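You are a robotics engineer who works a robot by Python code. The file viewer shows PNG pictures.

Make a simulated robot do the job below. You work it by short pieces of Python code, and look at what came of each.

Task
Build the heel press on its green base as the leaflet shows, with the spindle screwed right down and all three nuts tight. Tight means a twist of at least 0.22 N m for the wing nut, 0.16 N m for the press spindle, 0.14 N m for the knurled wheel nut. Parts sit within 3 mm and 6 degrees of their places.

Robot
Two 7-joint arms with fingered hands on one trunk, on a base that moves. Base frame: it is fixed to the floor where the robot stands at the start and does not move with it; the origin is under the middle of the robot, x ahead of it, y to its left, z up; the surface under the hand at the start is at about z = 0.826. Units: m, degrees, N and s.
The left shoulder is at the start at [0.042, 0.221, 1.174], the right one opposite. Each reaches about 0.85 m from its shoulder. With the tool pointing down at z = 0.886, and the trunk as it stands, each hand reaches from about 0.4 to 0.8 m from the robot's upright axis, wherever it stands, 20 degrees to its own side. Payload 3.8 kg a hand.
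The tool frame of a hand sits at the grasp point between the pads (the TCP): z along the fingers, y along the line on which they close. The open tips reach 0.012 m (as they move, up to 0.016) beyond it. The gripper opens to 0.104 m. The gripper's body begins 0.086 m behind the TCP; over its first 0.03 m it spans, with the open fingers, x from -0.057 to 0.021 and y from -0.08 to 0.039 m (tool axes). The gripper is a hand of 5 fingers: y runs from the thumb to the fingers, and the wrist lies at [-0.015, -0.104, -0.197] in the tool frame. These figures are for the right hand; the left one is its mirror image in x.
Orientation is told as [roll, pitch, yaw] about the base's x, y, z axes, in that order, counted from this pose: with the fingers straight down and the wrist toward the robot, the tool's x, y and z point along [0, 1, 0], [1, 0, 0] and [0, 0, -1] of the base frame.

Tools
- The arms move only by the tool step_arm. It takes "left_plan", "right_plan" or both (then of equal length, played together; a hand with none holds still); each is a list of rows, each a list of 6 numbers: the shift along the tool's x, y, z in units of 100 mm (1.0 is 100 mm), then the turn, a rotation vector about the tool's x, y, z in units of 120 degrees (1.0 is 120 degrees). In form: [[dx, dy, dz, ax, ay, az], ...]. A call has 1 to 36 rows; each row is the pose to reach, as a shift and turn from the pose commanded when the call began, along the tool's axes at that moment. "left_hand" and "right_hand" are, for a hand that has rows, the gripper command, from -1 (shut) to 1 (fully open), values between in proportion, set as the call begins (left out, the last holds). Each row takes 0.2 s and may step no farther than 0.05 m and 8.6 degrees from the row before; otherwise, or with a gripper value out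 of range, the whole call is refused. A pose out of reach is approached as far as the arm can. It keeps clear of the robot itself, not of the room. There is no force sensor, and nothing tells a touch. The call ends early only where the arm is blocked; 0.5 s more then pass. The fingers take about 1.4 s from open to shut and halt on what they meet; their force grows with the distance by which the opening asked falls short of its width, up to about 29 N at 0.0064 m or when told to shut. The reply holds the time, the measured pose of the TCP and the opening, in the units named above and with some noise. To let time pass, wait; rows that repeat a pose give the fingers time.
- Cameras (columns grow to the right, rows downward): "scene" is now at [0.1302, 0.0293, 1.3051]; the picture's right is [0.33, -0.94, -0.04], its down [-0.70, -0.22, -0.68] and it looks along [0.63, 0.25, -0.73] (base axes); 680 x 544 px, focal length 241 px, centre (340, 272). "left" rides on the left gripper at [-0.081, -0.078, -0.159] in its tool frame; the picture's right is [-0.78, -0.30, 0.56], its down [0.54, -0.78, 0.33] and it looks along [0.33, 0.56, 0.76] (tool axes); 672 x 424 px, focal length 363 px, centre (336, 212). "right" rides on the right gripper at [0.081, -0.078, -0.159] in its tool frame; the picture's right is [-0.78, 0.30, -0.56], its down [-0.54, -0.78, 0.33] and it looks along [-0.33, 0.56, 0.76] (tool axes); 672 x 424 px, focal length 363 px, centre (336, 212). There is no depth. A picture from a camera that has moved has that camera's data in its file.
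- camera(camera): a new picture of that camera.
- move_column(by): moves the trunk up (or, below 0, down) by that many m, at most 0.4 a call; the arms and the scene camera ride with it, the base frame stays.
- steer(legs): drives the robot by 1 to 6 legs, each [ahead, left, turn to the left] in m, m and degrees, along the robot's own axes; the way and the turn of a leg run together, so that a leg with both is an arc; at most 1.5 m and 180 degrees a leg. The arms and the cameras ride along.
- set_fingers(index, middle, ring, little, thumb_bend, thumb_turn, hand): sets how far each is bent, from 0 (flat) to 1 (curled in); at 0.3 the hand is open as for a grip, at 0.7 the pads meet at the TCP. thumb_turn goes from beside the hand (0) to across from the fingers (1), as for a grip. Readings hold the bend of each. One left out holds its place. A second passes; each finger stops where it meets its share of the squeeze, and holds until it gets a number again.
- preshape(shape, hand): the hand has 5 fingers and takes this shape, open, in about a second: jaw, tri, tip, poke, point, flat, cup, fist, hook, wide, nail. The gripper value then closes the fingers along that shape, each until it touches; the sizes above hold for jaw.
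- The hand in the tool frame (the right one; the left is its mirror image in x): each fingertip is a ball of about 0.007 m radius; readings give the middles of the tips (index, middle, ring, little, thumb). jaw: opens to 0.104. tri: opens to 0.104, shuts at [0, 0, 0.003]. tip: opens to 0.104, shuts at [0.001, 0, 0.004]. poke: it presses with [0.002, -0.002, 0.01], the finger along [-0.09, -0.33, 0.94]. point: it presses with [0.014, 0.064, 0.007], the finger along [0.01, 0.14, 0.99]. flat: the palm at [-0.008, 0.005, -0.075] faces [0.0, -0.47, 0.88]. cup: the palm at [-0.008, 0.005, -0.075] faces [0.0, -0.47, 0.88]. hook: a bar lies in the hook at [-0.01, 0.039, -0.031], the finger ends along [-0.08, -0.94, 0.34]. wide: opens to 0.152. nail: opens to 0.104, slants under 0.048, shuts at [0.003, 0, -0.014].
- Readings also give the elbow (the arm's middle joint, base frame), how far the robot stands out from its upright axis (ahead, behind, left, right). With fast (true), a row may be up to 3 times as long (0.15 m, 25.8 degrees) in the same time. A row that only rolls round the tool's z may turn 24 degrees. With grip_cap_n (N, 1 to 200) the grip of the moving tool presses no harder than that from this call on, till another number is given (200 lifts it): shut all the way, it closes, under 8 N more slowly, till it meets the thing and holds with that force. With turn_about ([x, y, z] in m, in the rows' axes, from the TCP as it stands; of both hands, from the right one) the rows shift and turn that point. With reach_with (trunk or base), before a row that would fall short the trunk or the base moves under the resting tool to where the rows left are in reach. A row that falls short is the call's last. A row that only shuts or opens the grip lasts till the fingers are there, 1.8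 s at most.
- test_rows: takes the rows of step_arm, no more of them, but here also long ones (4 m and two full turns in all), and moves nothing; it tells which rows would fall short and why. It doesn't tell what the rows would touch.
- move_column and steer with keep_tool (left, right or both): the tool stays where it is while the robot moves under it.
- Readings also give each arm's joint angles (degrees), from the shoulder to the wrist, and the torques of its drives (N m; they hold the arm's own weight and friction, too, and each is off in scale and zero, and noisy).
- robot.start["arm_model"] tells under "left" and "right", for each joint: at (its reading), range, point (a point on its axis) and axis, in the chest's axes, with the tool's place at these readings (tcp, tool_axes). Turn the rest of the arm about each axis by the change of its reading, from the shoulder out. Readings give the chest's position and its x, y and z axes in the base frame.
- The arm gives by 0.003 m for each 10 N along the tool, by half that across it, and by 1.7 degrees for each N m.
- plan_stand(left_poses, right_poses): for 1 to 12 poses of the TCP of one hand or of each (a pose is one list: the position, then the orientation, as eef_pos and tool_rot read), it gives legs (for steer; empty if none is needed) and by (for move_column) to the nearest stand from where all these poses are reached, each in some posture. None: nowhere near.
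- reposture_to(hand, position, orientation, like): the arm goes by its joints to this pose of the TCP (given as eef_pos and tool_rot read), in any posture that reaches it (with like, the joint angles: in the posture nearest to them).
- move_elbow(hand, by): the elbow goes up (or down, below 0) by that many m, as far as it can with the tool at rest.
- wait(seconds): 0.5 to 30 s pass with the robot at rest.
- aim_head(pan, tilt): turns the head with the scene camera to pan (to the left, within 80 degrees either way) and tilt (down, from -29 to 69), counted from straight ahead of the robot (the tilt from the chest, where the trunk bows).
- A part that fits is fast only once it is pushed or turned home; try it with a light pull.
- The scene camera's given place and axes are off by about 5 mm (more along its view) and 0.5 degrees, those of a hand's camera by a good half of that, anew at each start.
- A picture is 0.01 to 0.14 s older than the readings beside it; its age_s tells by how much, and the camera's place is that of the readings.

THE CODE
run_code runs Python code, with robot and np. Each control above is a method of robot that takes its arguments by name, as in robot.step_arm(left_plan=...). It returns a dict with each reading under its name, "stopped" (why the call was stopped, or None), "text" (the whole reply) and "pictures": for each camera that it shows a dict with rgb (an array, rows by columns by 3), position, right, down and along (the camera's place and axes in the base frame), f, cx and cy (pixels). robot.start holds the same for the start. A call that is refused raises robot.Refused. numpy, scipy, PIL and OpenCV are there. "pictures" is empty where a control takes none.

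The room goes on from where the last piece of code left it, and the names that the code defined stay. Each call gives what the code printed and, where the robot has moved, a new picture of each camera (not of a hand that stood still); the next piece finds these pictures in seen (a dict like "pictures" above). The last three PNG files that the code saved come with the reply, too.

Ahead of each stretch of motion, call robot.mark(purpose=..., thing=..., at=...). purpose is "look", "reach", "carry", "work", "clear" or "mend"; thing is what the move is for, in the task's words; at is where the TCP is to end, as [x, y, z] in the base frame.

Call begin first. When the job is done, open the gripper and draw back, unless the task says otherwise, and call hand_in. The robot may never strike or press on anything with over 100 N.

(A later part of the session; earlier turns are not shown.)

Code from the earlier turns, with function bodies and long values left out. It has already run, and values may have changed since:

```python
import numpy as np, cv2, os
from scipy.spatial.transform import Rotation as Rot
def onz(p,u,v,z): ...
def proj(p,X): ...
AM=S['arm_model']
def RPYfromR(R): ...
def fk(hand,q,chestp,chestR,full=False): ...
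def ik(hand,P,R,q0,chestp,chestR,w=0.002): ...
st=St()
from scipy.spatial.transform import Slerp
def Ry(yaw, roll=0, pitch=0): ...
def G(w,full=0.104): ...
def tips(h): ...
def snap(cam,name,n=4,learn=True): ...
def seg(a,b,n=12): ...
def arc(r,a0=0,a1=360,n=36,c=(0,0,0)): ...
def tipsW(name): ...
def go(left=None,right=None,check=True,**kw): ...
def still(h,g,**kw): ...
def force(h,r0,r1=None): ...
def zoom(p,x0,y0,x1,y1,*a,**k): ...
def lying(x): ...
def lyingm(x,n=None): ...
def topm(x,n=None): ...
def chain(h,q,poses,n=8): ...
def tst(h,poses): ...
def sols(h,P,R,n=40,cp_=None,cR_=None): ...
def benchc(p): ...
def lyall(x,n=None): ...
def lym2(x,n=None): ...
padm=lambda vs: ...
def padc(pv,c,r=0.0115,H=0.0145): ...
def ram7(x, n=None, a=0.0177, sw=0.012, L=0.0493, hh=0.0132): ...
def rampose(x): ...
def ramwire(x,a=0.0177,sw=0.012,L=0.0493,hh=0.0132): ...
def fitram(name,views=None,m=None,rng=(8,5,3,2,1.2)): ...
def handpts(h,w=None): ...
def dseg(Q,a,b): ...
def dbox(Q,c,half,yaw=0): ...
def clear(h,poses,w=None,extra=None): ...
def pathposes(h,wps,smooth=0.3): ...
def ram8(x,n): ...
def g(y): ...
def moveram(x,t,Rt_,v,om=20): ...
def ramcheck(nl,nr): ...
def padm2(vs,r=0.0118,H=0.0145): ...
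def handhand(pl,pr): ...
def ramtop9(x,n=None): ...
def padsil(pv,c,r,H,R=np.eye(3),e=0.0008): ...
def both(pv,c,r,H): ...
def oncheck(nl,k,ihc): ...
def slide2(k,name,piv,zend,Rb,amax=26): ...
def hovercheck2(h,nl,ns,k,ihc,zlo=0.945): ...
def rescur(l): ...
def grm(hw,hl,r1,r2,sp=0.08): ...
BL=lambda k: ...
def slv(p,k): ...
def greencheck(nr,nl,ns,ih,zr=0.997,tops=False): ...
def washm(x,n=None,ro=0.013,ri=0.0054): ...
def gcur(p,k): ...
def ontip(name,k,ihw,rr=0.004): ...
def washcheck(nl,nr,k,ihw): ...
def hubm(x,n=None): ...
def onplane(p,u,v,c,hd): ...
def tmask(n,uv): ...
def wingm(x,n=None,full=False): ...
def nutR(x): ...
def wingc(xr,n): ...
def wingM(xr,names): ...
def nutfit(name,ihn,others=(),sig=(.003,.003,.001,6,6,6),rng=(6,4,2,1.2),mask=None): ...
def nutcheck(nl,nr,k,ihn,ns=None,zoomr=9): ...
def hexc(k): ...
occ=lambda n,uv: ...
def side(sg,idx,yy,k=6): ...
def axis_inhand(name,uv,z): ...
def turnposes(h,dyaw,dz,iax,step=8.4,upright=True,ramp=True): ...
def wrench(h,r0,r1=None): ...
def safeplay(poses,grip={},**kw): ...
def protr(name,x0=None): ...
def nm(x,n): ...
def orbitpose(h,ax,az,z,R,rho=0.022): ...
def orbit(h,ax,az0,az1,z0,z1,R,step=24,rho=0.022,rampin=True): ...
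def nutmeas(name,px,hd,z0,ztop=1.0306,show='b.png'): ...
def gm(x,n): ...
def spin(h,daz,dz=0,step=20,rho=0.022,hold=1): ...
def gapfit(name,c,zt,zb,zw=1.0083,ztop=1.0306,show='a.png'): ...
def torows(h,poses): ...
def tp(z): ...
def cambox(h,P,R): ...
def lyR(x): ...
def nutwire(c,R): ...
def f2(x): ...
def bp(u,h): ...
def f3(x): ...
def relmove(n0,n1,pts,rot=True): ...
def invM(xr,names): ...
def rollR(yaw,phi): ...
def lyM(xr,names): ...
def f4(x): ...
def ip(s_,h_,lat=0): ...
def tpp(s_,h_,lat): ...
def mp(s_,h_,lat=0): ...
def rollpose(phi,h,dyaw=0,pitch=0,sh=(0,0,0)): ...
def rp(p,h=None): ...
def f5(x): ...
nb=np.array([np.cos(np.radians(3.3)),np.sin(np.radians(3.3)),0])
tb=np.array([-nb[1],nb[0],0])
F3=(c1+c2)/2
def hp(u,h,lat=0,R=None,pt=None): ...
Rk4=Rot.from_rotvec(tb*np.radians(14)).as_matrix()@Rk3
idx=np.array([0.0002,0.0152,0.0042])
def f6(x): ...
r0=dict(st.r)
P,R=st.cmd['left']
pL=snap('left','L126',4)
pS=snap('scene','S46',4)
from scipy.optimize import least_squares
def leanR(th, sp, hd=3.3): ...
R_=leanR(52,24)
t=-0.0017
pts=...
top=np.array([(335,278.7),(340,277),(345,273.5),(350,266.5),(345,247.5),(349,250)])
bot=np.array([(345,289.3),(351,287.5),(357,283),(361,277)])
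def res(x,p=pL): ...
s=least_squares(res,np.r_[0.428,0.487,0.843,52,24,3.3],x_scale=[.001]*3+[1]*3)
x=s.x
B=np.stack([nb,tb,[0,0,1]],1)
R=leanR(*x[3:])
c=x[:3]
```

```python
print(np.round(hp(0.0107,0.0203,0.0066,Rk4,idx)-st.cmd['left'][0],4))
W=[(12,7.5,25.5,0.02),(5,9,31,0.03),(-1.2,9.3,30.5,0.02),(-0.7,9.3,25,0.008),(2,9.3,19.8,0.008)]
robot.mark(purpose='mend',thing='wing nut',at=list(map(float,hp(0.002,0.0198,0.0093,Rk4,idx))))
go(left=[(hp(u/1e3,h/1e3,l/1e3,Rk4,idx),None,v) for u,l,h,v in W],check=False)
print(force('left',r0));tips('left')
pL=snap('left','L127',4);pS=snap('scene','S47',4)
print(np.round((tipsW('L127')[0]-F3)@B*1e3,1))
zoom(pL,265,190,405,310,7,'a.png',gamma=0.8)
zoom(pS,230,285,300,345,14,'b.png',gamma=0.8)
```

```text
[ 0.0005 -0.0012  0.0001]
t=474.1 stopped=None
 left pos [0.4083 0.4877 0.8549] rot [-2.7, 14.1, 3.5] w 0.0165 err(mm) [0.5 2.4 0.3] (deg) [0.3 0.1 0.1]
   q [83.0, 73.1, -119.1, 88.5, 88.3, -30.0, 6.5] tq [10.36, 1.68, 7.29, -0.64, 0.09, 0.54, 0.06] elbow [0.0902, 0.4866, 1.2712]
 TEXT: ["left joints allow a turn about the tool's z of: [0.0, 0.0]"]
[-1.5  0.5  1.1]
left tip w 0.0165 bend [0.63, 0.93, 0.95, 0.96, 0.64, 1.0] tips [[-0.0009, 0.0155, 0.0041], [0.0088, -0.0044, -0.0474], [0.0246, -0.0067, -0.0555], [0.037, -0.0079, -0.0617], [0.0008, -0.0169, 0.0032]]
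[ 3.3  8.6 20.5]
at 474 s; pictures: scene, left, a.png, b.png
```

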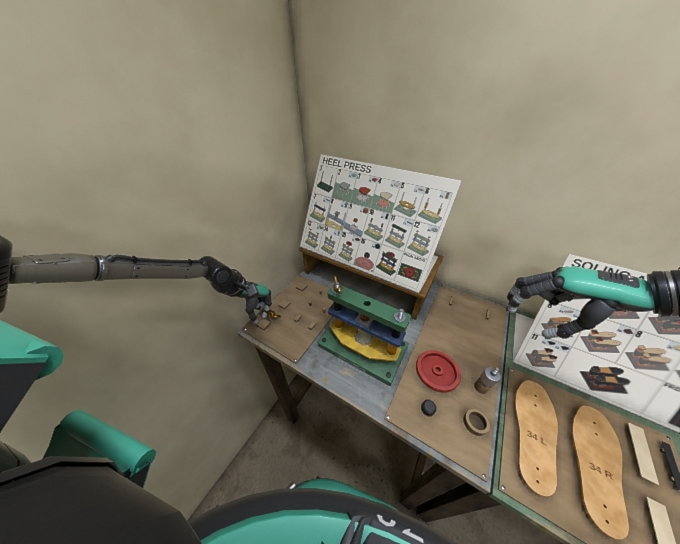

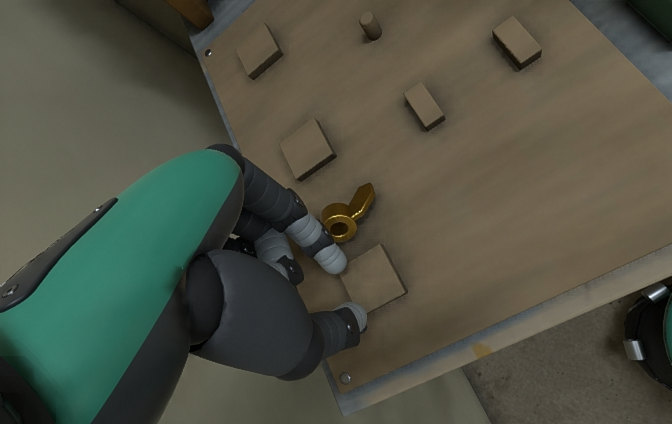

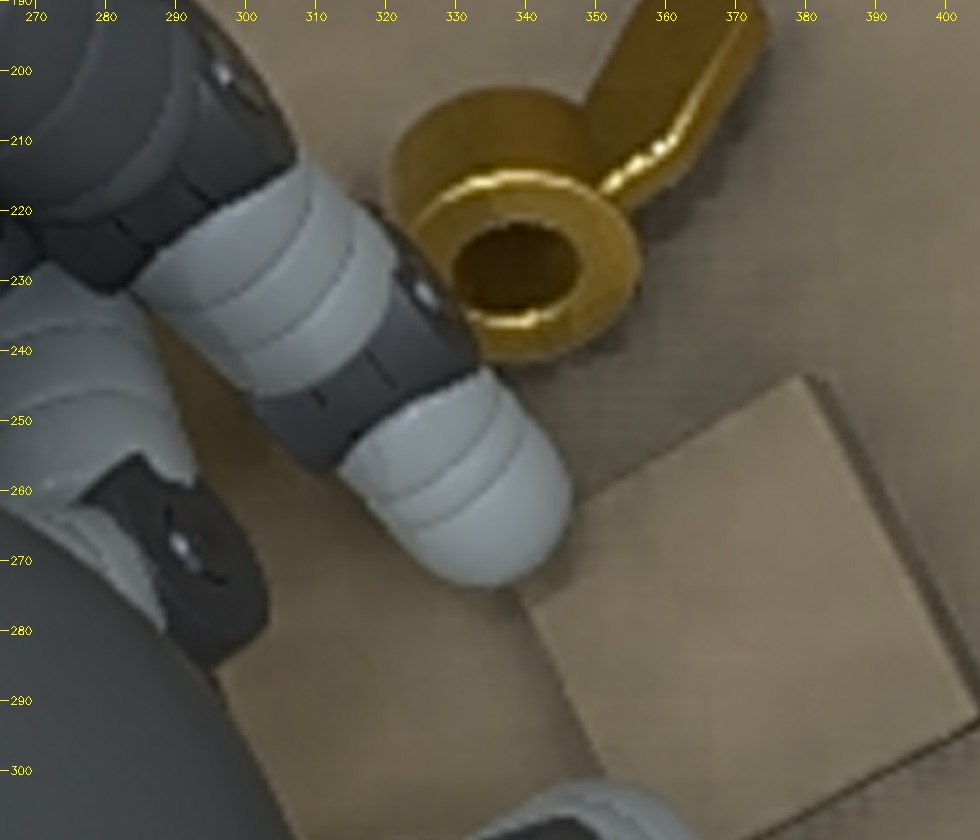

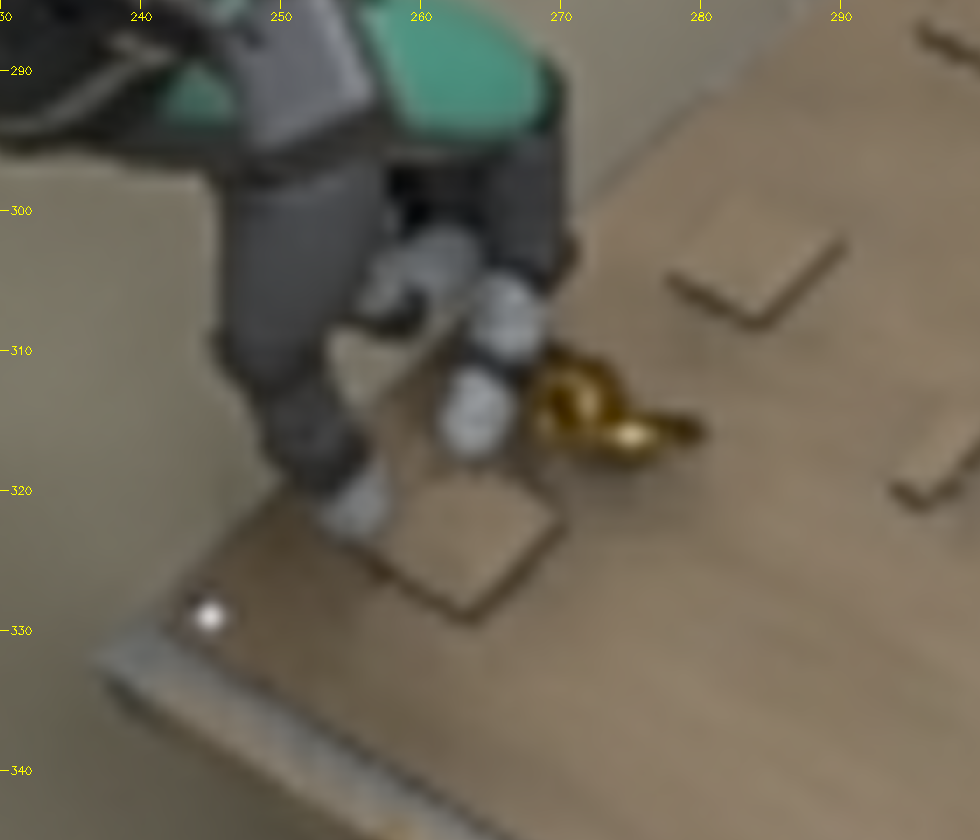

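```python
zoom(pL,305,170,395,255,11,'b.png',gamma=0.7)
def fitlean(p,pts,top,bot,x0,floor=0.8265,prior=None):
    def res(x):
        R=leanR(*x[3:6]);c=x[:3];o=[]
        for q,uv in pts:o+=list((proj(p,R@q+c)-uv)*0.6)
        for S,z,r in top+bot:
            cu=proj(p,arc(r,n=600,c=(0,0,z))@R.T+c);S=np.array(S,float)
            o+=list(np.min(np.linalg.norm(cu[None]-S[:,None],axis=2),axis=1))
        low=(arc(0.01,n=200,c=(0,0,-0.012))@R.T+c)[:,2].min();o.append((low-floor)/0.0005)
        if prior:o+=list(prior(x))
        return np.array(o)
    s=least_squares(res,x0,x_scale=[.001]*3+[1]*3);x=s.x
    print(np.round(x,4),'block frame',np.round((x[:3]-F3)@B*1e3,1),'res',np.round(np.abs(s.fun).mean(),2));return x
Z=lambda L,x0=265,y0=190,s=7:[(x0+a/s,y0+b/s) for a,b in L]
xl=fitlean(pL,[([.0102,0,-.011],(350.5,218)),([.016,0,-.0098],(361,213))],[(Z([(392,165),(420,115),(500,87),(560,95)]),0,0.01)],[(Z([(639,262),(600,328),(520,361),(510,176),(440,197)]),-0.012,0.0099),(Z([(454,270),(581,263),(520,222),(515,316)]),-0.012,0.0054)],np.r_[0.455,0.48,0.8365,0,18,20],prior=lambda x:[x[3]/1.0,(abs(x[4])-18)/4])
R=leanR(*xl[3:]);c=xl[:3]
zoom(pL,305,170,395,255,11,'a.png',gamma=0.7,marks=nutwire(c,R))
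print('block corner',np.round((onz(pL,*Z([(800,375)])[0],0.8335)-F3)@B*1e3,1))
```

```text
[ 0.4509  0.4821  0.8352 -6.6267  9.6037 10.7578] block frame [31.4  2.9  8.7] res 2.6
block corner [  1.2 -14.4   7. ]
at 474 s; pictures: b.png, a.png
```

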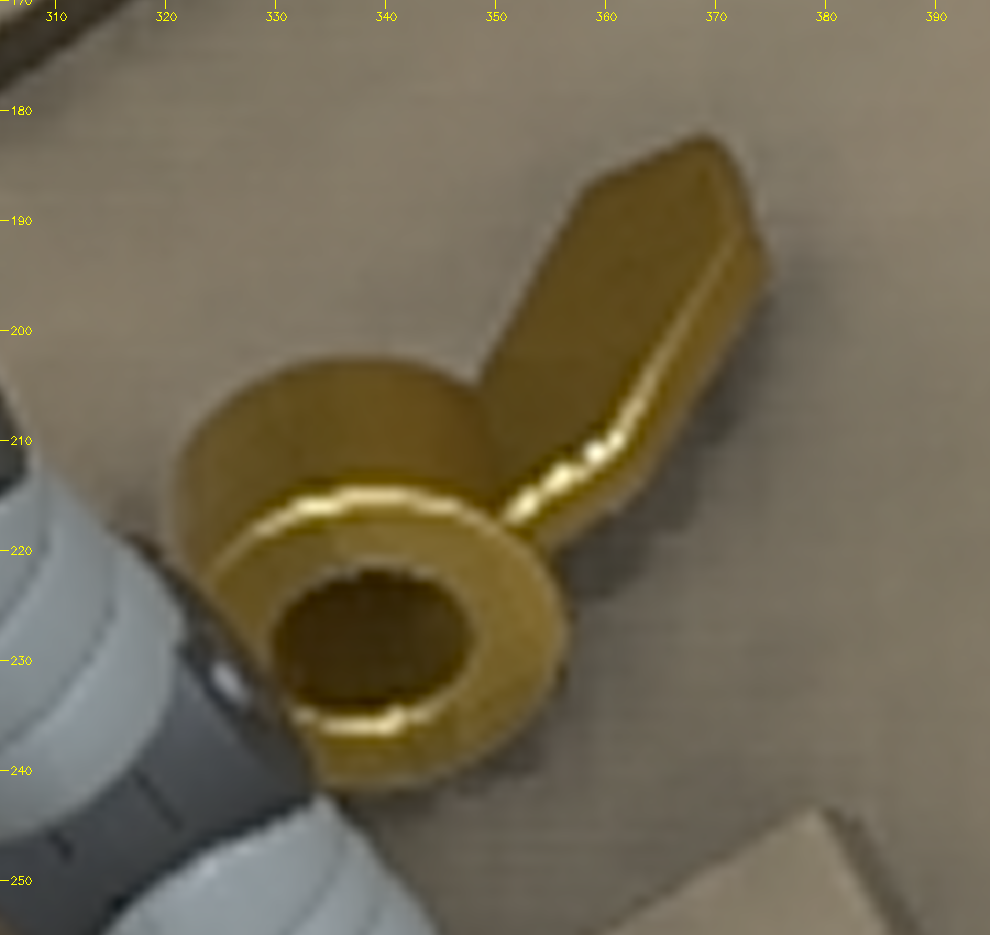

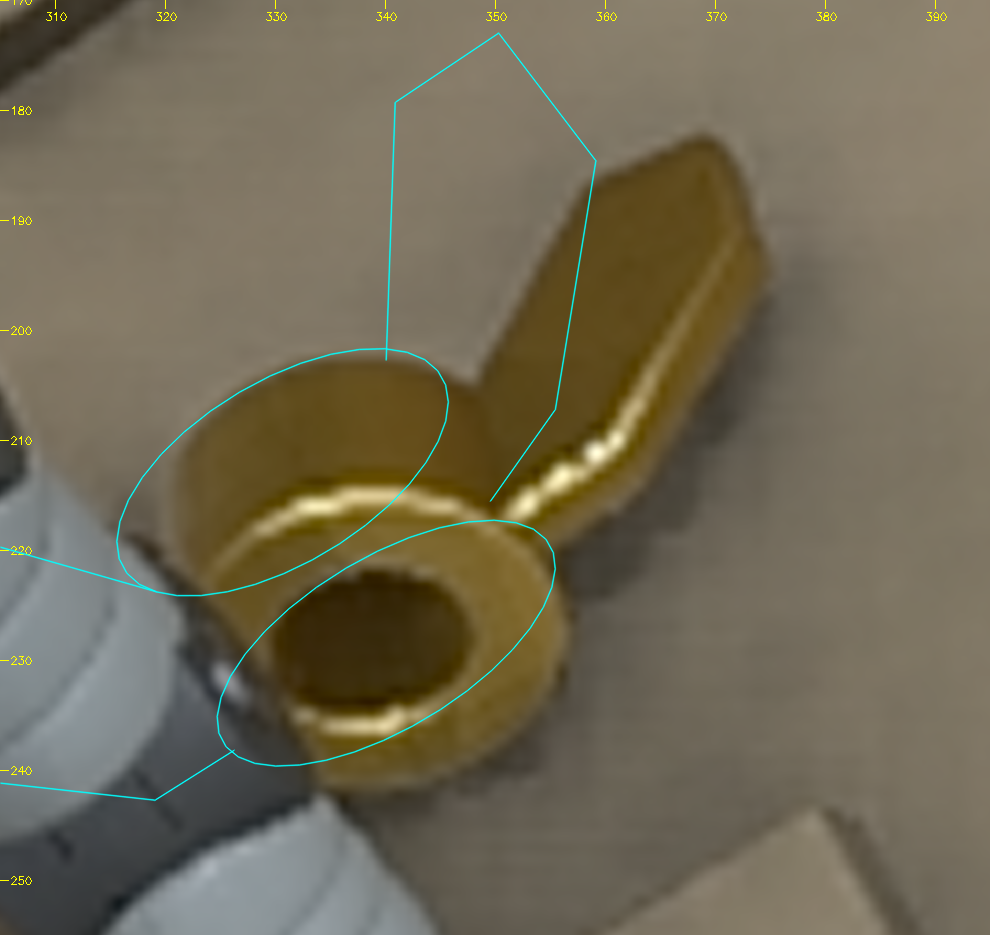

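```python
t=-0.0017
pts=[([.0102,t,-.011],(351,217)),([.016,t,-.0098],(361,210)),([.0254,t,-.001],(372.5,191)),([.025,t,.0088],(369.5,182.5)),([.018,t,.0105],(358.5,186.5)),([.0095,t,-.0005],(348.5,205)),([.016,-t,-.0098],(363.5,214)),([.0254,-t,-.001],(375,195))]
top=[(Z([(392,165),(420,115),(500,87),(560,95)]),0,0.01)];bot=[(Z([(639,262),(600,328),(520,361),(510,176),(440,197)]),-0.012,0.0099),(Z([(454,270),(581,263),(520,222),(515,316)]),-0.012,0.0054)]
for x0 in ([0,18,20],[0,-18,20],[-30,0,0],[0,-18,45]):
    xl=fitlean(pL,pts,top,bot,np.r_[0.455,0.48,0.8365,x0])
R=leanR(*xl[3:]);c=xl[:3]
print('low',[np.round((q[:,2].min()-0.8265)*1e3,1) for q in nutwire(c,R)])
zoom(pL,305,170,395,255,11,'a.png',gamma=0.7,marks=nutwire(c,R))
zoom(pS,250,295,295,335,20,'b.png',gamma=0.7,marks=nutwire(c,R))
```

```text
[ 4.50300e-01  4.80900e-01  8.28400e-01 -3.34353e+01  3.18940e+00
 -3.15000e-02] block frame [30.7  1.7  1.9] res 0.45
[ 4.50300e-01  4.80900e-01  8.28400e-01 -3.34354e+01  3.18990e+00
 -3.19000e-02] block frame [30.7  1.7  1.9] res 0.45
[ 4.50300e-01  4.80900e-01  8.28400e-01 -3.34354e+01  3.18980e+00
 -3.19000e-02] block frame [30.7  1.7  1.9] res 0.45
[ 4.50300e-01  4.80900e-01  8.28400e-01 -3.34355e+01  3.19160e+00
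 -3.34000e-02] block frame [30.7  1.7  1.9] res 0.45
low [np.float64(-6.4), np.float64(0.2), np.float64(-1.6), np.float64(-3.3)]
at 474 s; pictures: a.png, b.png
```

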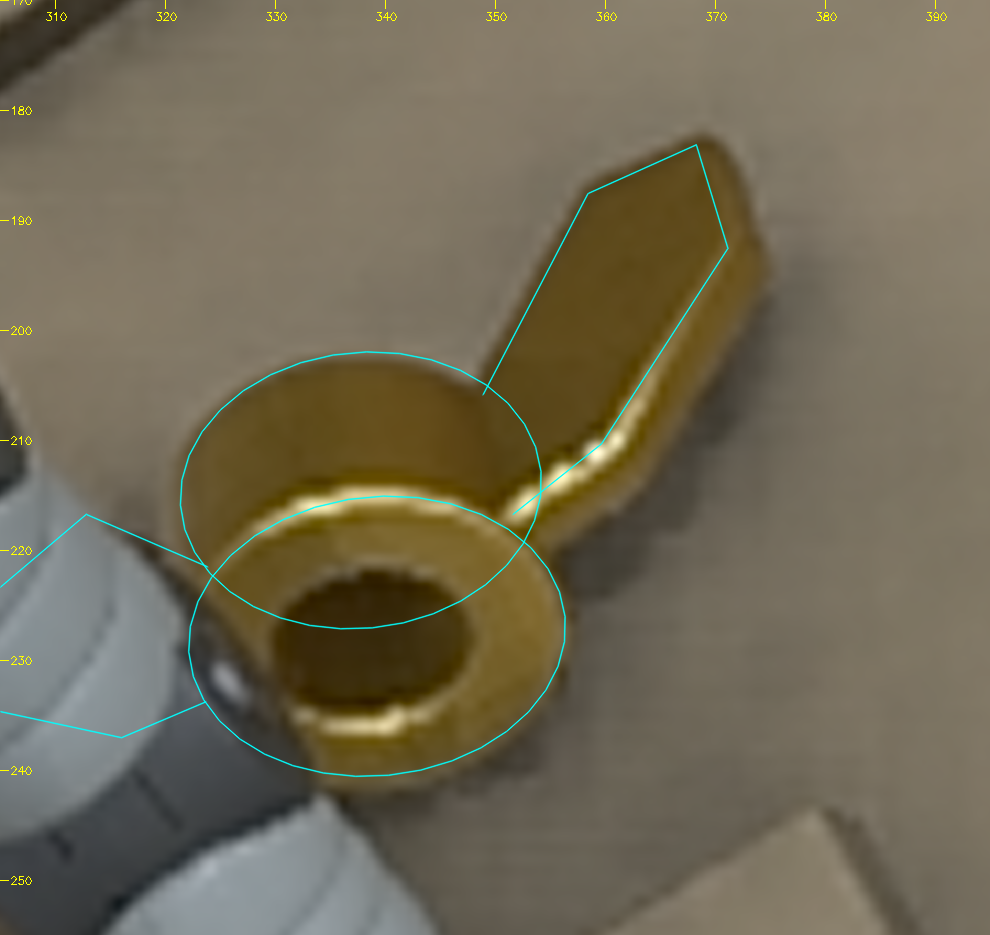

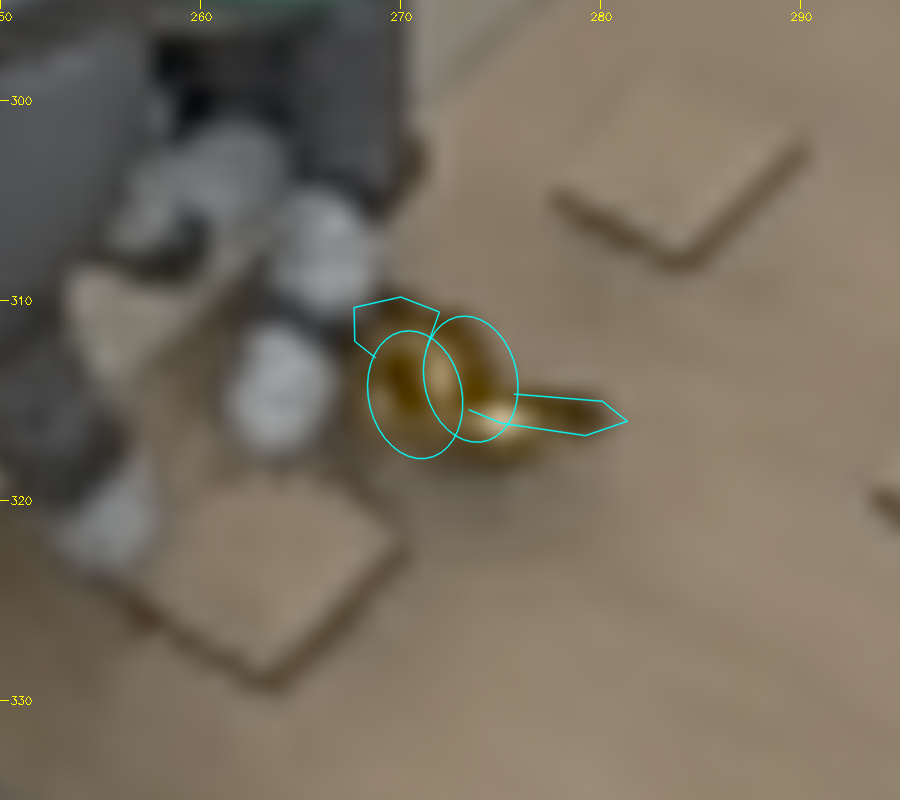

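```python
def fitlean(p,pts,circ,x0,floor=0.8265,prior=None):
    def res(x):
        R=leanR(*x[3:6]);c=x[:3];o=[]
        for q,uv in pts:o+=list((proj(p,R@q+c)-uv)*0.6)
        for S,z,r in circ:
            cu=proj(p,arc(r,n=600,c=(0,0,z))@R.T+c);S=np.array(S,float)
            o+=list(np.min(np.linalg.norm(cu[None]-S[:,None],axis=2),axis=1))
        if floor: o.append((min((arc(0.01,n=200,c=(0,0,z))@R.T+c)[:,2].min() for z in (0,-0.012))-floor)/0.0005)
        if prior:o+=list(prior(x))
        return np.array(o)
    s=least_squares(res,x0,x_scale=[.001]*3+[1]*3);x=s.x
    print(np.round(x,4),'block frame',np.round((x[:3]-F3)@B*1e3,1),'res',np.round(np.abs(s.fun).mean(),2));return x
xl=fitlean(pL,pts,top+bot,np.r_[0.447,0.478,0.834,-35,0,0])
R=leanR(*xl[3:]);c=xl[:3]
print('low',[np.round((q[:,2].min()-0.8265)*1e3,1) for q in nutwire(c,R)])
zoom(pL,305,170,395,255,11,'a.png',gamma=0.7,marks=nutwire(c,R))
zoom(pS,250,295,295,335,20,'b.png',gamma=0.7,marks=nutwire(c,R))
```

```text
[  0.448    0.4789   0.8347 -34.1226   3.1446   0.2539] block frame [28.3 -0.1  8.2] res 0.32
low [np.float64(-0.0), np.float64(6.7), np.float64(4.6), np.float64(2.9)]
at 474 s; pictures: a.png, b.png
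```

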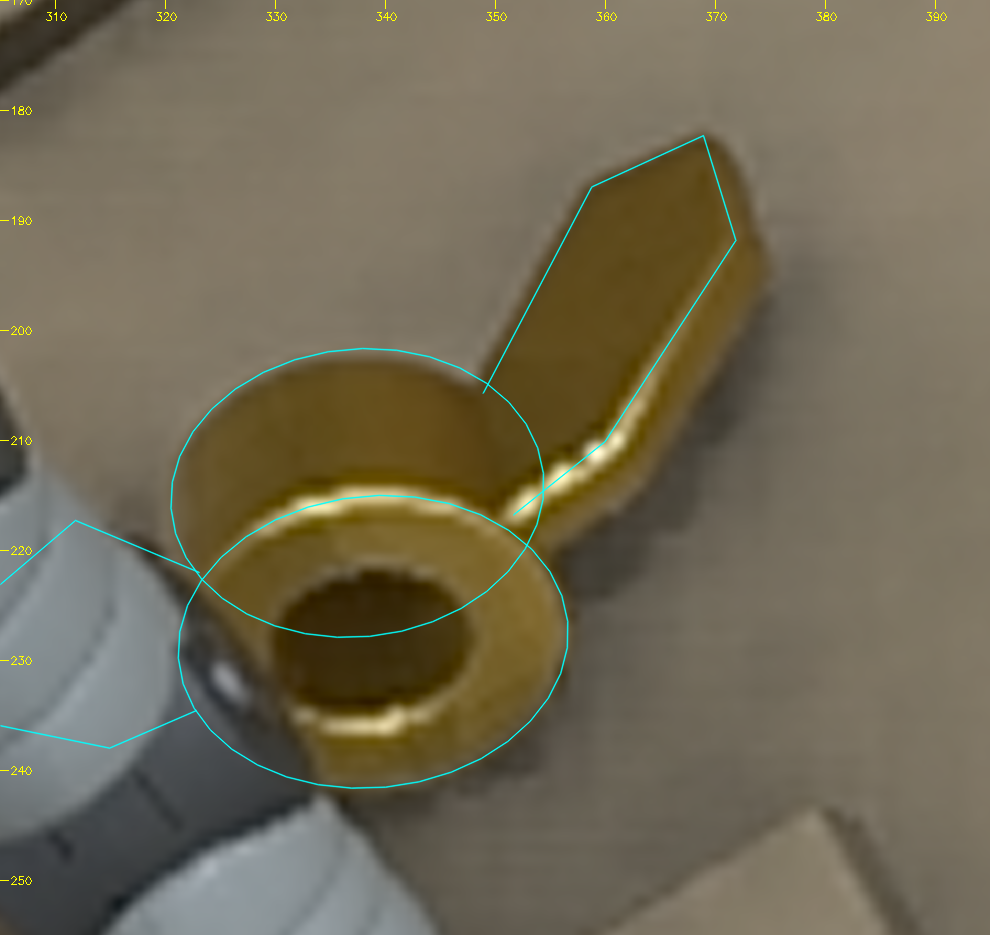

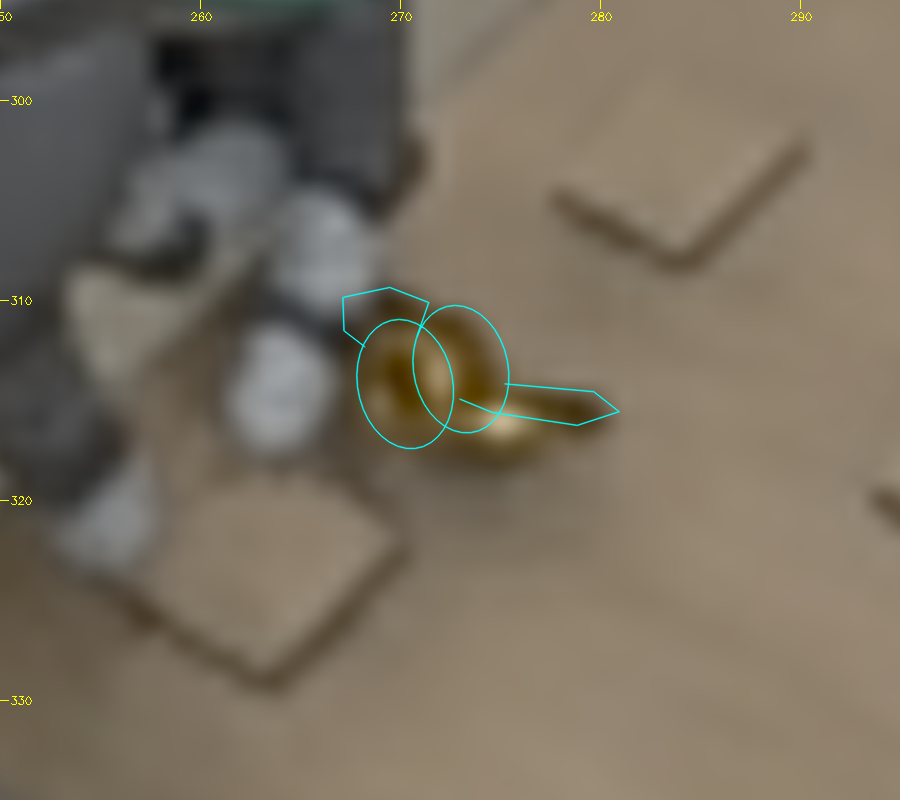

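```python
print(st.obs.keys())
cp=np.array(st.r['chest position']);cRm=np.array(st.r['chest axes']).T
qL=np.array(st.r['left_joint angles']);qR=np.array(st.r['right_joint angles'])
print(fk('left',qL,cp,cRm)[0])
def hoR(RL,beta):
    y=RL[:,2];z=-np.cos(np.radians(beta))*RL[:,1]+np.sin(np.radians(beta))*RL[:,0];return np.stack([np.cross(y,z),y,z],1)
for yaw,th,P in [(0,80,(0.48,0.22,1.12)),(-20,80,(0.48,0.22,1.12)),(0,70,(0.47,0.34,1.10)),(-10,90,(0.48,0.18,1.14))]:
    P=np.array(P);RL=Ry(yaw,0,-th);RR=hoR(RL,40);print('--',yaw,th,np.round(RPYfromR(RR)))
    chain('left',qL,[(np.array([0.443,0.479,0.845]),Rk4),(np.array([0.443,0.47,0.93]),Rk4),(np.array([0.45,0.42,1.08]),Ry(yaw/2,0,-th/2)),(P,RL)])
    chain('right',qR,[st.cmd['right'],(P-RL[:,0]*0.02-RR[:,2]*0.04,RR),(P-RL[:,0]*0.02,RR)],n=14)
```

```text
dict_keys(['postL', 'postR', 'blue', 'shelf', 'leaflet', 'green', 'yellow', 'base'])
[0.40770689 0.48806505 0.85459419]
-- 0 80 [40. 10.  0.]
[0.443 0.47  0.93 ] [  92.   74. -116.   94.   87.  -42.   11.] e 0.0000 a 0.00 elbow [0.09  0.489 1.286]
[0.45 0.42 1.08] [ 127.  114. -144.  127.   19.   -8.   48.] e 0.0000 a 0.00 elbow [-0.082  0.444  1.218]
[0.48 0.22 1.12] [  85.   57. -136.  128.  -73.  -91.  130.] e 0.0000 a 0.00 elbow [0.162 0.469 1.258]
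[0.485 0.174 1.15 ] [ 71.  29. -70. 121.  43. -80. 117.] e 0.0000 a 0.00 elbow [ 0.447 -0.278  1.215]
[0.48 0.2  1.12] [ 69.  25. -74. 118.  38. -79. 119.] e 0.0000 a 0.00 elbow [ 0.446 -0.256  1.202]
-- -20 80 [ 40.  10. -20.]
[0.443 0.47  0.93 ] [  92.   74. -116.   94.   87.  -42.   11.] e 0.0000 a 0.00 elbow [0.09  0.489 1.286]
[0.45 0.42 1.08] [ 132.  115. -145.  121.  122.  -12.  -56.] e 0.0000 a 0.01 elbow [-0.076  0.444  1.211]
[0.48 0.22 1.12] [ 129.  114. -145.  142.  162.   -4.  -98.] e 0.0742 a 26.95 elbow [-0.077  0.446  1.216]
[0.469 0.175 1.15 ] [  64.   16.  -68.  123.   27. -105.  133.] e 0.0000 a 0.00 elbow [ 0.437 -0.217  1.177]
[0.473 0.201 1.12 ] [  63.   13.  -72.  117.   23. -100.  134.] e 0.0000 a 0.00 elbow [ 0.432 -0.202  1.169]
-- 0 70 [40. 20.  0.]
[0.443 0.47  0.93 ] [  92.   74. -116.   94.   87.  -42.   11.] e 0.0000 a 0.00 elbow [0.09  0.489 1.286]
[0.45 0.42 1.08] [ 117.  109. -134.  128.   25.  -12.   49.] e 0.0000 a 0.00 elbow [-0.071  0.457  1.248]
[0.47 0.34 1.1 ] [  99.   83. -145.  126.  -81.  -65.  147.] e 0.0000 a 0.00 elbow [0.036 0.49  1.281]
[0.48  0.294 1.129] [ 75.   7. -74.  94.  48. -76. 118.] e 0.0000 a 0.00 elbow [ 0.446 -0.164  1.223]
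[0.47 0.32 1.1 ] [ 73.   2. -77.  90.  45. -73. 119.] e 0.0000 a 0.00 elbow [ 0.437 -0.142  1.213]
-- -10 90 [ 40.   0. -10.]
[0.443 0.47  0.93 ] [  92.   74. -116.   94.   87.  -42.   11.] e 0.0000 a 0.00 elbow [0.09  0.489 1.286]
[0.45 0.42 1.08] [ 125.  114. -144.  123.   42.    4.   24.] e 0.0000 a 0.00 elbow [-0.081  0.445  1.222]
[0.48 0.18 1.14] [  82.   53. -133.  123.   96.   93.  -44.] e 0.0000 a 0.00 elbow [0.182 0.458 1.247]
[0.472 0.135 1.171] [ 65.  28. -67. 133.  27. -98. 122.] e 0.0000 a 0.00 elbow [ 0.439 -0.274  1.19 ]
[0.477 0.16  1.14 ] [ 64.  25. -71. 128.  22. -95. 123.] e 0.0000 a 0.00 elbow [ 0.436 -0.258  1.178]
at 474 s; pictures: none, as the robot has not moved
```

```python
def chainq(h,q,poses,n=8):
    P0,R0_=poses[0];Q=[q];E=0
    for P1,R1 in poses[1:]:
        sl=Slerp([0,1],Rot.from_matrix([R0_,R1]))
        for u in np.linspace(0,1,n+1)[1:]:
            q,e_,a=ik(h,P0+(P1-P0)*u,sl(u).as_matrix(),q,cp,cRm);Q.append(q);E=max(E,e_)
        P0,R0_=P1,R1
    Q=np.array(Q);lo,hi=np.array(AM[h]['range']).T
    return Q,E,np.minimum(Q-lo,hi-Q).min(),np.abs(Q[:,5]).min(),np.abs(np.diff(Q,axis=0)).sum(0).max()
for yaw in (15,30,45):
  for th in (45,60,75):
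    for P in [(0.50,0.25,1.13),(0.50,0.36,1.08)]:
        P=np.array(P);RL=Ry(yaw,0,-th);RR=hoR(RL,40)
        a=chainq('left',qL,[(np.array([0.443,0.479,0.845]),Rk4),(np.array([0.45,0.46,0.93]),Ry(yaw*0.6,0,5)),(np.array([0.48,0.41,1.06]),Ry(yaw,0,-th/2)),(P,RL)],n=5)
        b=chainq('right',qR,[st.cmd['right'],(P-RL[:,0]*0.02,RR)],n=10)
        print(yaw,th,P,'L',np.round(a[0][-1]),np.round(a[1:],3),'R',np.round(b[0][-1]),np.round(b[1:],3))
```

```text
15 45 [0.5  0.25 1.13] L [  90.   66. -113.  142.  -15.  -78.  103.] [5.0000e-03 2.0000e+00 2.9707e+01 1.0317e+02] R [ 86.  16. -82.  79.  99. -69.  86.] [  0.     36.418  50.916 135.858]
15 45 [0.5  0.36 1.08] L [  84.   83. -115.  133.  -29.  -54.  111.] [  0.     11.14   29.707 117.45 ] R [ 82. -10. -82.  45.  97. -66.  76.] [  0.     13.007  49.199 126.047]
15 60 [0.5  0.25 1.13] L [  79.   64. -114.  139.  -41.  -84.  109.] [  0.      4.334  29.707 129.098] R [ 84.  20. -80.  91.  82. -64.  93.] [  0.     33.947  47.27  142.131]
15 60 [0.5  0.36 1.08] L [  78.   78. -119.  127.  -54.  -67.  127.] [  0.     12.84   29.707 142.106] R [ 80.  -3. -81.  64.  77. -59.  87.] [  0.     20.392  45.166 136.648]
15 75 [0.5  0.25 1.13] L [  73.   59. -117.  130.  -61.  -92.  115.] [  0.      9.308  29.707 149.255] R [ 77.  23. -76. 102.  60. -63.  98.] [  0.     30.114  42.059 147.104]
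15 75 [0.5  0.36 1.08] L [  72.   70. -121.  118.  -69.  -83.  135.] [  0.     14.179  29.707 157.194] R [ 73.   1. -77.  76.  53. -59.  94.] [  0.     23.849  40.434 143.775]
30 45 [0.5  0.25 1.13] L [  86.   52. -108.  139.   -8. -102.  104.] [ 0.     4.269 29.923 97.447] R [ 87.   9. -82.  63. 107. -76.  64.] [  0.     31.513  52.423 113.304]
30 45 [0.5  0.36 1.08] L [  83.   72. -113.  133.  -20.  -79.  109.] [  0.     10.186  29.923 108.035] R [ 86. -21. -90.  21. 115. -71.  49.] [7.0000e-03 2.0000e+00 5.1438e+01 9.9030e+01]
30 60 [0.5  0.25 1.13] L [  79.   50. -112.  135.  -32. -107.  104.] [  0.      6.051  29.923 120.19 ] R [ 86.  16. -82.  80.  96. -64.  68.] [  0.     36.718  50.601 117.477]
30 60 [0.5  0.36 1.08] L [  76.   67. -116.  128.  -41.  -89.  117.] [  0.     11.078  29.923 129.219] R [ 82.  -9. -82.  47.  94. -61.  58.] [  0.     13.887  48.816 107.913]
30 75 [0.5  0.25 1.13] L [  72.   47. -115.  127.  -52. -111.  105.] [  0.      3.677  29.923 140.475] R [ 82.  23. -80.  93.  79. -55.  73.] [  0.     34.856  46.164 122.883]
30 75 [0.5  0.36 1.08] L [  70.   61. -118.  118.  -57.  -99.  123.] [  0.     11.672  29.923 145.2  ] R [ 79.  -0. -82.  66.  76. -50.  68.] [  0.     22.848  43.587 117.999]
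45 45 [0.5  0.25 1.13] L [ 117.   24. -133.  131.   31. -113.  138.] [  0.      2.     30.    131.786] R [ 88.  -3. -82.  41. 112. -86.  41.] [ 0.    19.503 53.    90.713]
45 45 [0.5  0.36 1.08] L [  85.   59. -114.  129.   -9. -101.  112.] [  0.     13.394  30.    105.699] R [ 87. -21. -90.  21. 117. -73.  37.] [2.6000e-02 2.0000e+00 5.2733e+01 9.4137e+01]
45 60 [0.5  0.25 1.13] L [  48.   39.  -81.  127.  -47. -113.   83.] [  0.      2.     30.    135.582] R [ 86.   9. -81.  65. 106. -71.  44.] [ 0.    32.253 52.515 94.073]
45 60 [0.5  0.36 1.08] L [  79.   54. -118.  124.  -28. -110.  115.] [  0.      5.463  30.    115.899] R [ 86. -21. -90.  22. 115. -67.  29.] [6.0000e-03 2.0000e+00 5.1517e+01 9.3100e+01]
45 75 [0.5  0.25 1.13] L [  48.   39.  -89.  119.  -63. -113.   87.] [  0.      2.     30.    151.637] R [ 84.  18. -81.  81.  97. -56.  46.] [ 0.    37.636 50.553 95.581]
45 75 [0.5  0.36 1.08] L [  65.   52. -111.  114.  -49. -113.  113.] [  0.      2.     30.    137.238] R [ 81.  -7. -82.  49.  97. -53.  36.] [ 0.    16.098 47.836 85.889]
at 474 s; pictures: none, as the robot has not moved
```

```python
TW=tipsW('L127');mid0=(TW[0]+TW[4])/2;P0,R0_=st.cmd['left']
loc=np.array([0.0,-0.0007,0.0036]);off=mid0-(P0+R0_@loc);print('view-cmd offset',np.round(off,4))
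Rk5=Ry(1.0,-2,14)
M=np.array([0.4452,0.4789,0.8392]);Pg=M-off-Rk5@loc
robot.mark(purpose='mend',thing='wing nut',at=list(map(float,Pg)))
go(left=[(P0+[0.002,0,0.014],None,0.04),(Pg+[-0.006,0.002,0.031],Rk5,0.05),(Pg+[0.003,0,0.018],None,0.04),(Pg,None,0.025)],gl=G(0.024),check=False)
print(force('left',r0));tips('left')
pL=snap('left','L128',4)
TW=tipsW('L128');print(np.round(TW[[0,4]],4))
R=leanR(*xl[3:]);c=xl[:3]
zoom(pL,285,225,405,335,8,'a.png',gamma=0.7,marks=nutwire(c,R)+[TW[0],TW[4]])
```

```text
view-cmd offset [0.0007 0.001  0.0001]
t=477.2 stopped=None
 left pos [0.4468 0.4796 0.843 ] rot [-2.0, 13.8, 1.2] w 0.0235 err(mm) [0.7 1.6 0.5] (deg) [ 0.  -0.2  0.2]
   q [79.5, 65.0, -116.1, 80.7, 91.8, -29.8, 3.1] tq [12.65, 2.47, 6.89, -1.0, 0.03, 0.37, 0.13] elbow [0.127, 0.4783, 1.2558]
 TEXT: ["left joints allow a turn about the tool's z of: [0.0, 0.0]"]
[ 0.6  0.1 -4.1]
left tip w 0.0235 bend [0.6, 0.93, 0.95, 0.96, 0.62, 1.0] tips [[-0.0008, 0.0196, 0.0049], [0.0088, -0.0044, -0.0474], [0.0246, -0.0067, -0.0555], [0.037, -0.0079, -0.0617], [0.0001, -0.021, 0.0031]]
[[0.4655 0.478  0.8326]
 [0.4266 0.4782 0.8441]]
at 477 s; pictures: scene, left, a.png
```

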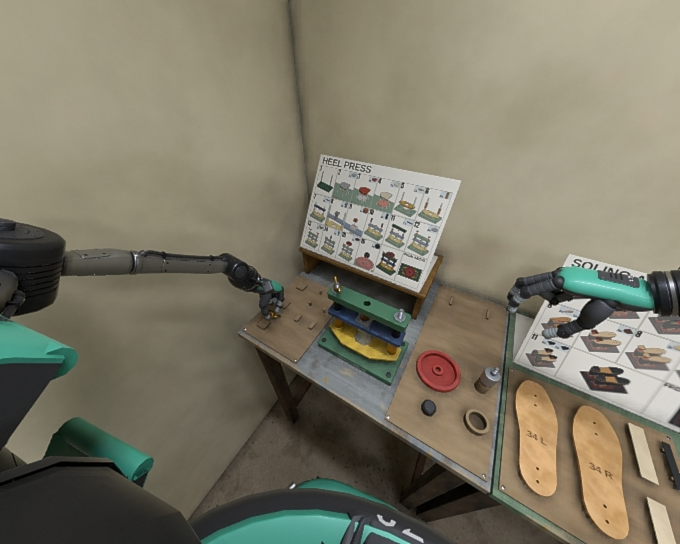

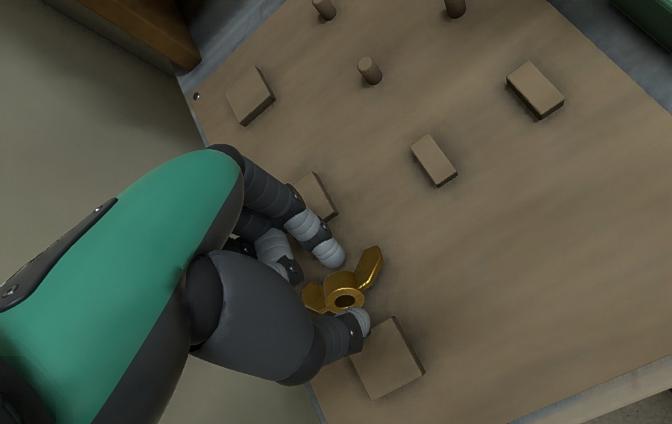

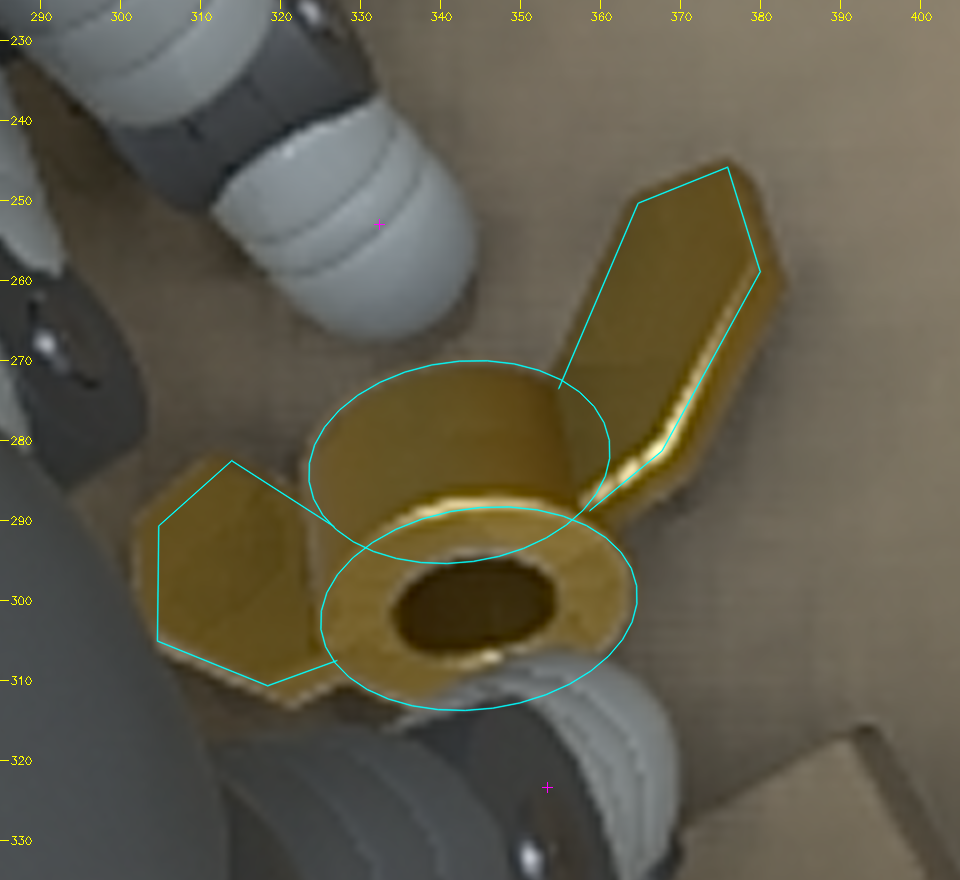

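```python
P,R=st.cmd['left']
go(left=[(P+[-0.0028,0.0003,0.0003],None,0.02)],check=False,quiet=True)
still('left',-1,grip_cap_n=7)
tips('left')
pL=snap('left','L129',4)
TW=tipsW('L129');print(np.round(TW[[0,4]],4))
zoom(pL,285,225,405,335,8,'a.png',gamma=0.7,marks=[TW[0],TW[4]])
```

```text
t=479.6 stopped=None
 left pos [0.4425 0.4801 0.8434] rot [-2.0, 13.8, 1.2] w 0.0066 err(mm) [-0.8  1.8  0.6] (deg) [ 0.  -0.2  0.2]
   q [79.6, 65.7, -116.1, 81.3, 91.5, -29.8, 3.2] tq [12.08, 1.97, 7.26, -1.34, 0.06, 0.48, 0.09] elbow [0.1252, 0.4766, 1.2568]
 TEXT: ["left joints allow a turn about the tool's z of: [0.0, 0.0]"]
left tip w 0.0066 bend [0.68, 0.96, 0.98, 0.99, 0.68, 1.0] tips [[-0.0014, 0.0081, 0.0039], [0.0083, -0.0032, -0.0517], [0.0237, -0.0067, -0.0598], [0.0356, -0.0079, -0.0658], [0.0009, -0.0087, 0.0027]]
[[0.4502 0.4772 0.8373]
 [0.4341 0.4792 0.8425]]
at 480 s; pictures: scene, left, a.png
```

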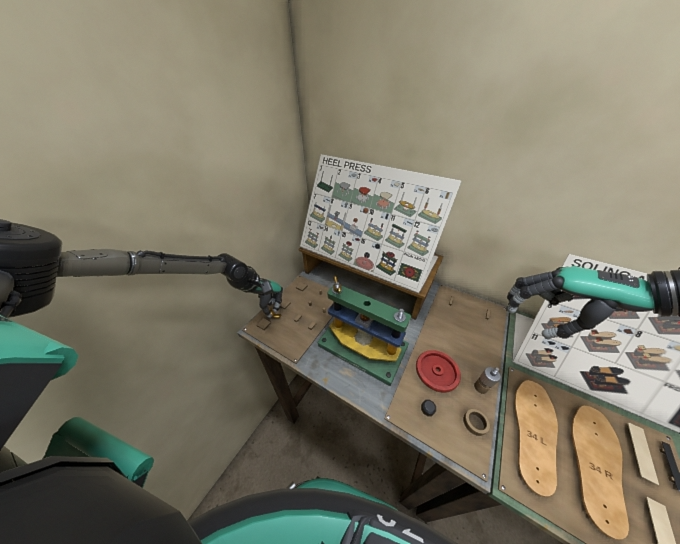

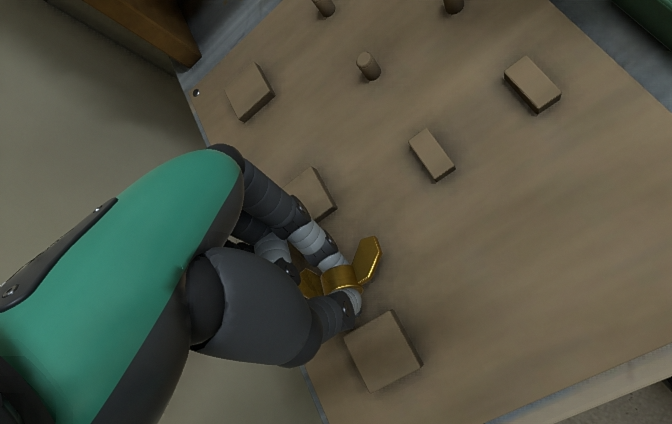

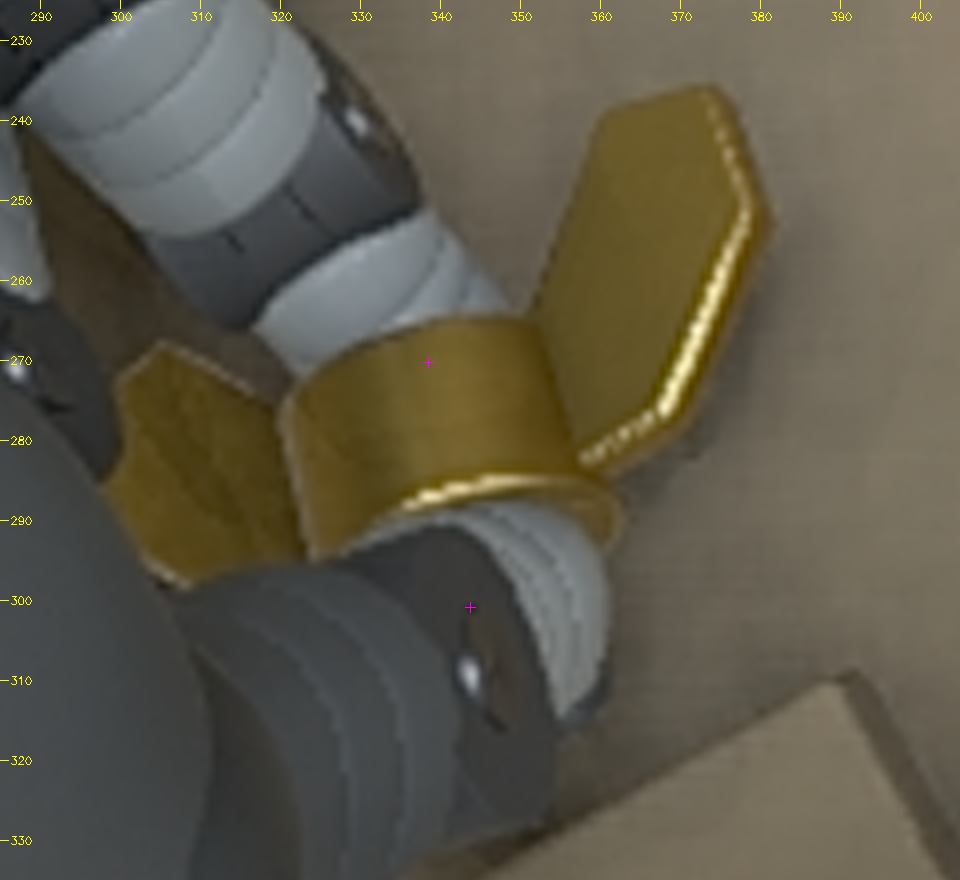

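```python
P,R=st.cmd['left']
go(left=[(P+[0,0,0.010],None,0.02)],gl=-1,grip_cap_n=12,check=False,quiet=True)
tips('left')
pL=snap('left','L130',5)
TW=tipsW('L130');print(np.round(TW[[0,4]],4))
zoom(pL,285,225,405,335,8,'a.png',gamma=0.7,marks=[TW[0],TW[4]])
```

```text
left tip w 0.0062 bend [0.69, 1.0, 1.0, 1.0, 0.68, 1.0] tips [[-0.0021, 0.0091, 0.005], [0.0079, -0.0019, -0.0591], [0.0249, -0.0051, -0.0651], [0.0369, -0.006, -0.0697], [0.0005, -0.0079, 0.0017]]
[[0.4504 0.4773 0.8457]
 [0.4346 0.4797 0.8529]]
at 481 s; pictures: scene, left, a.png
```

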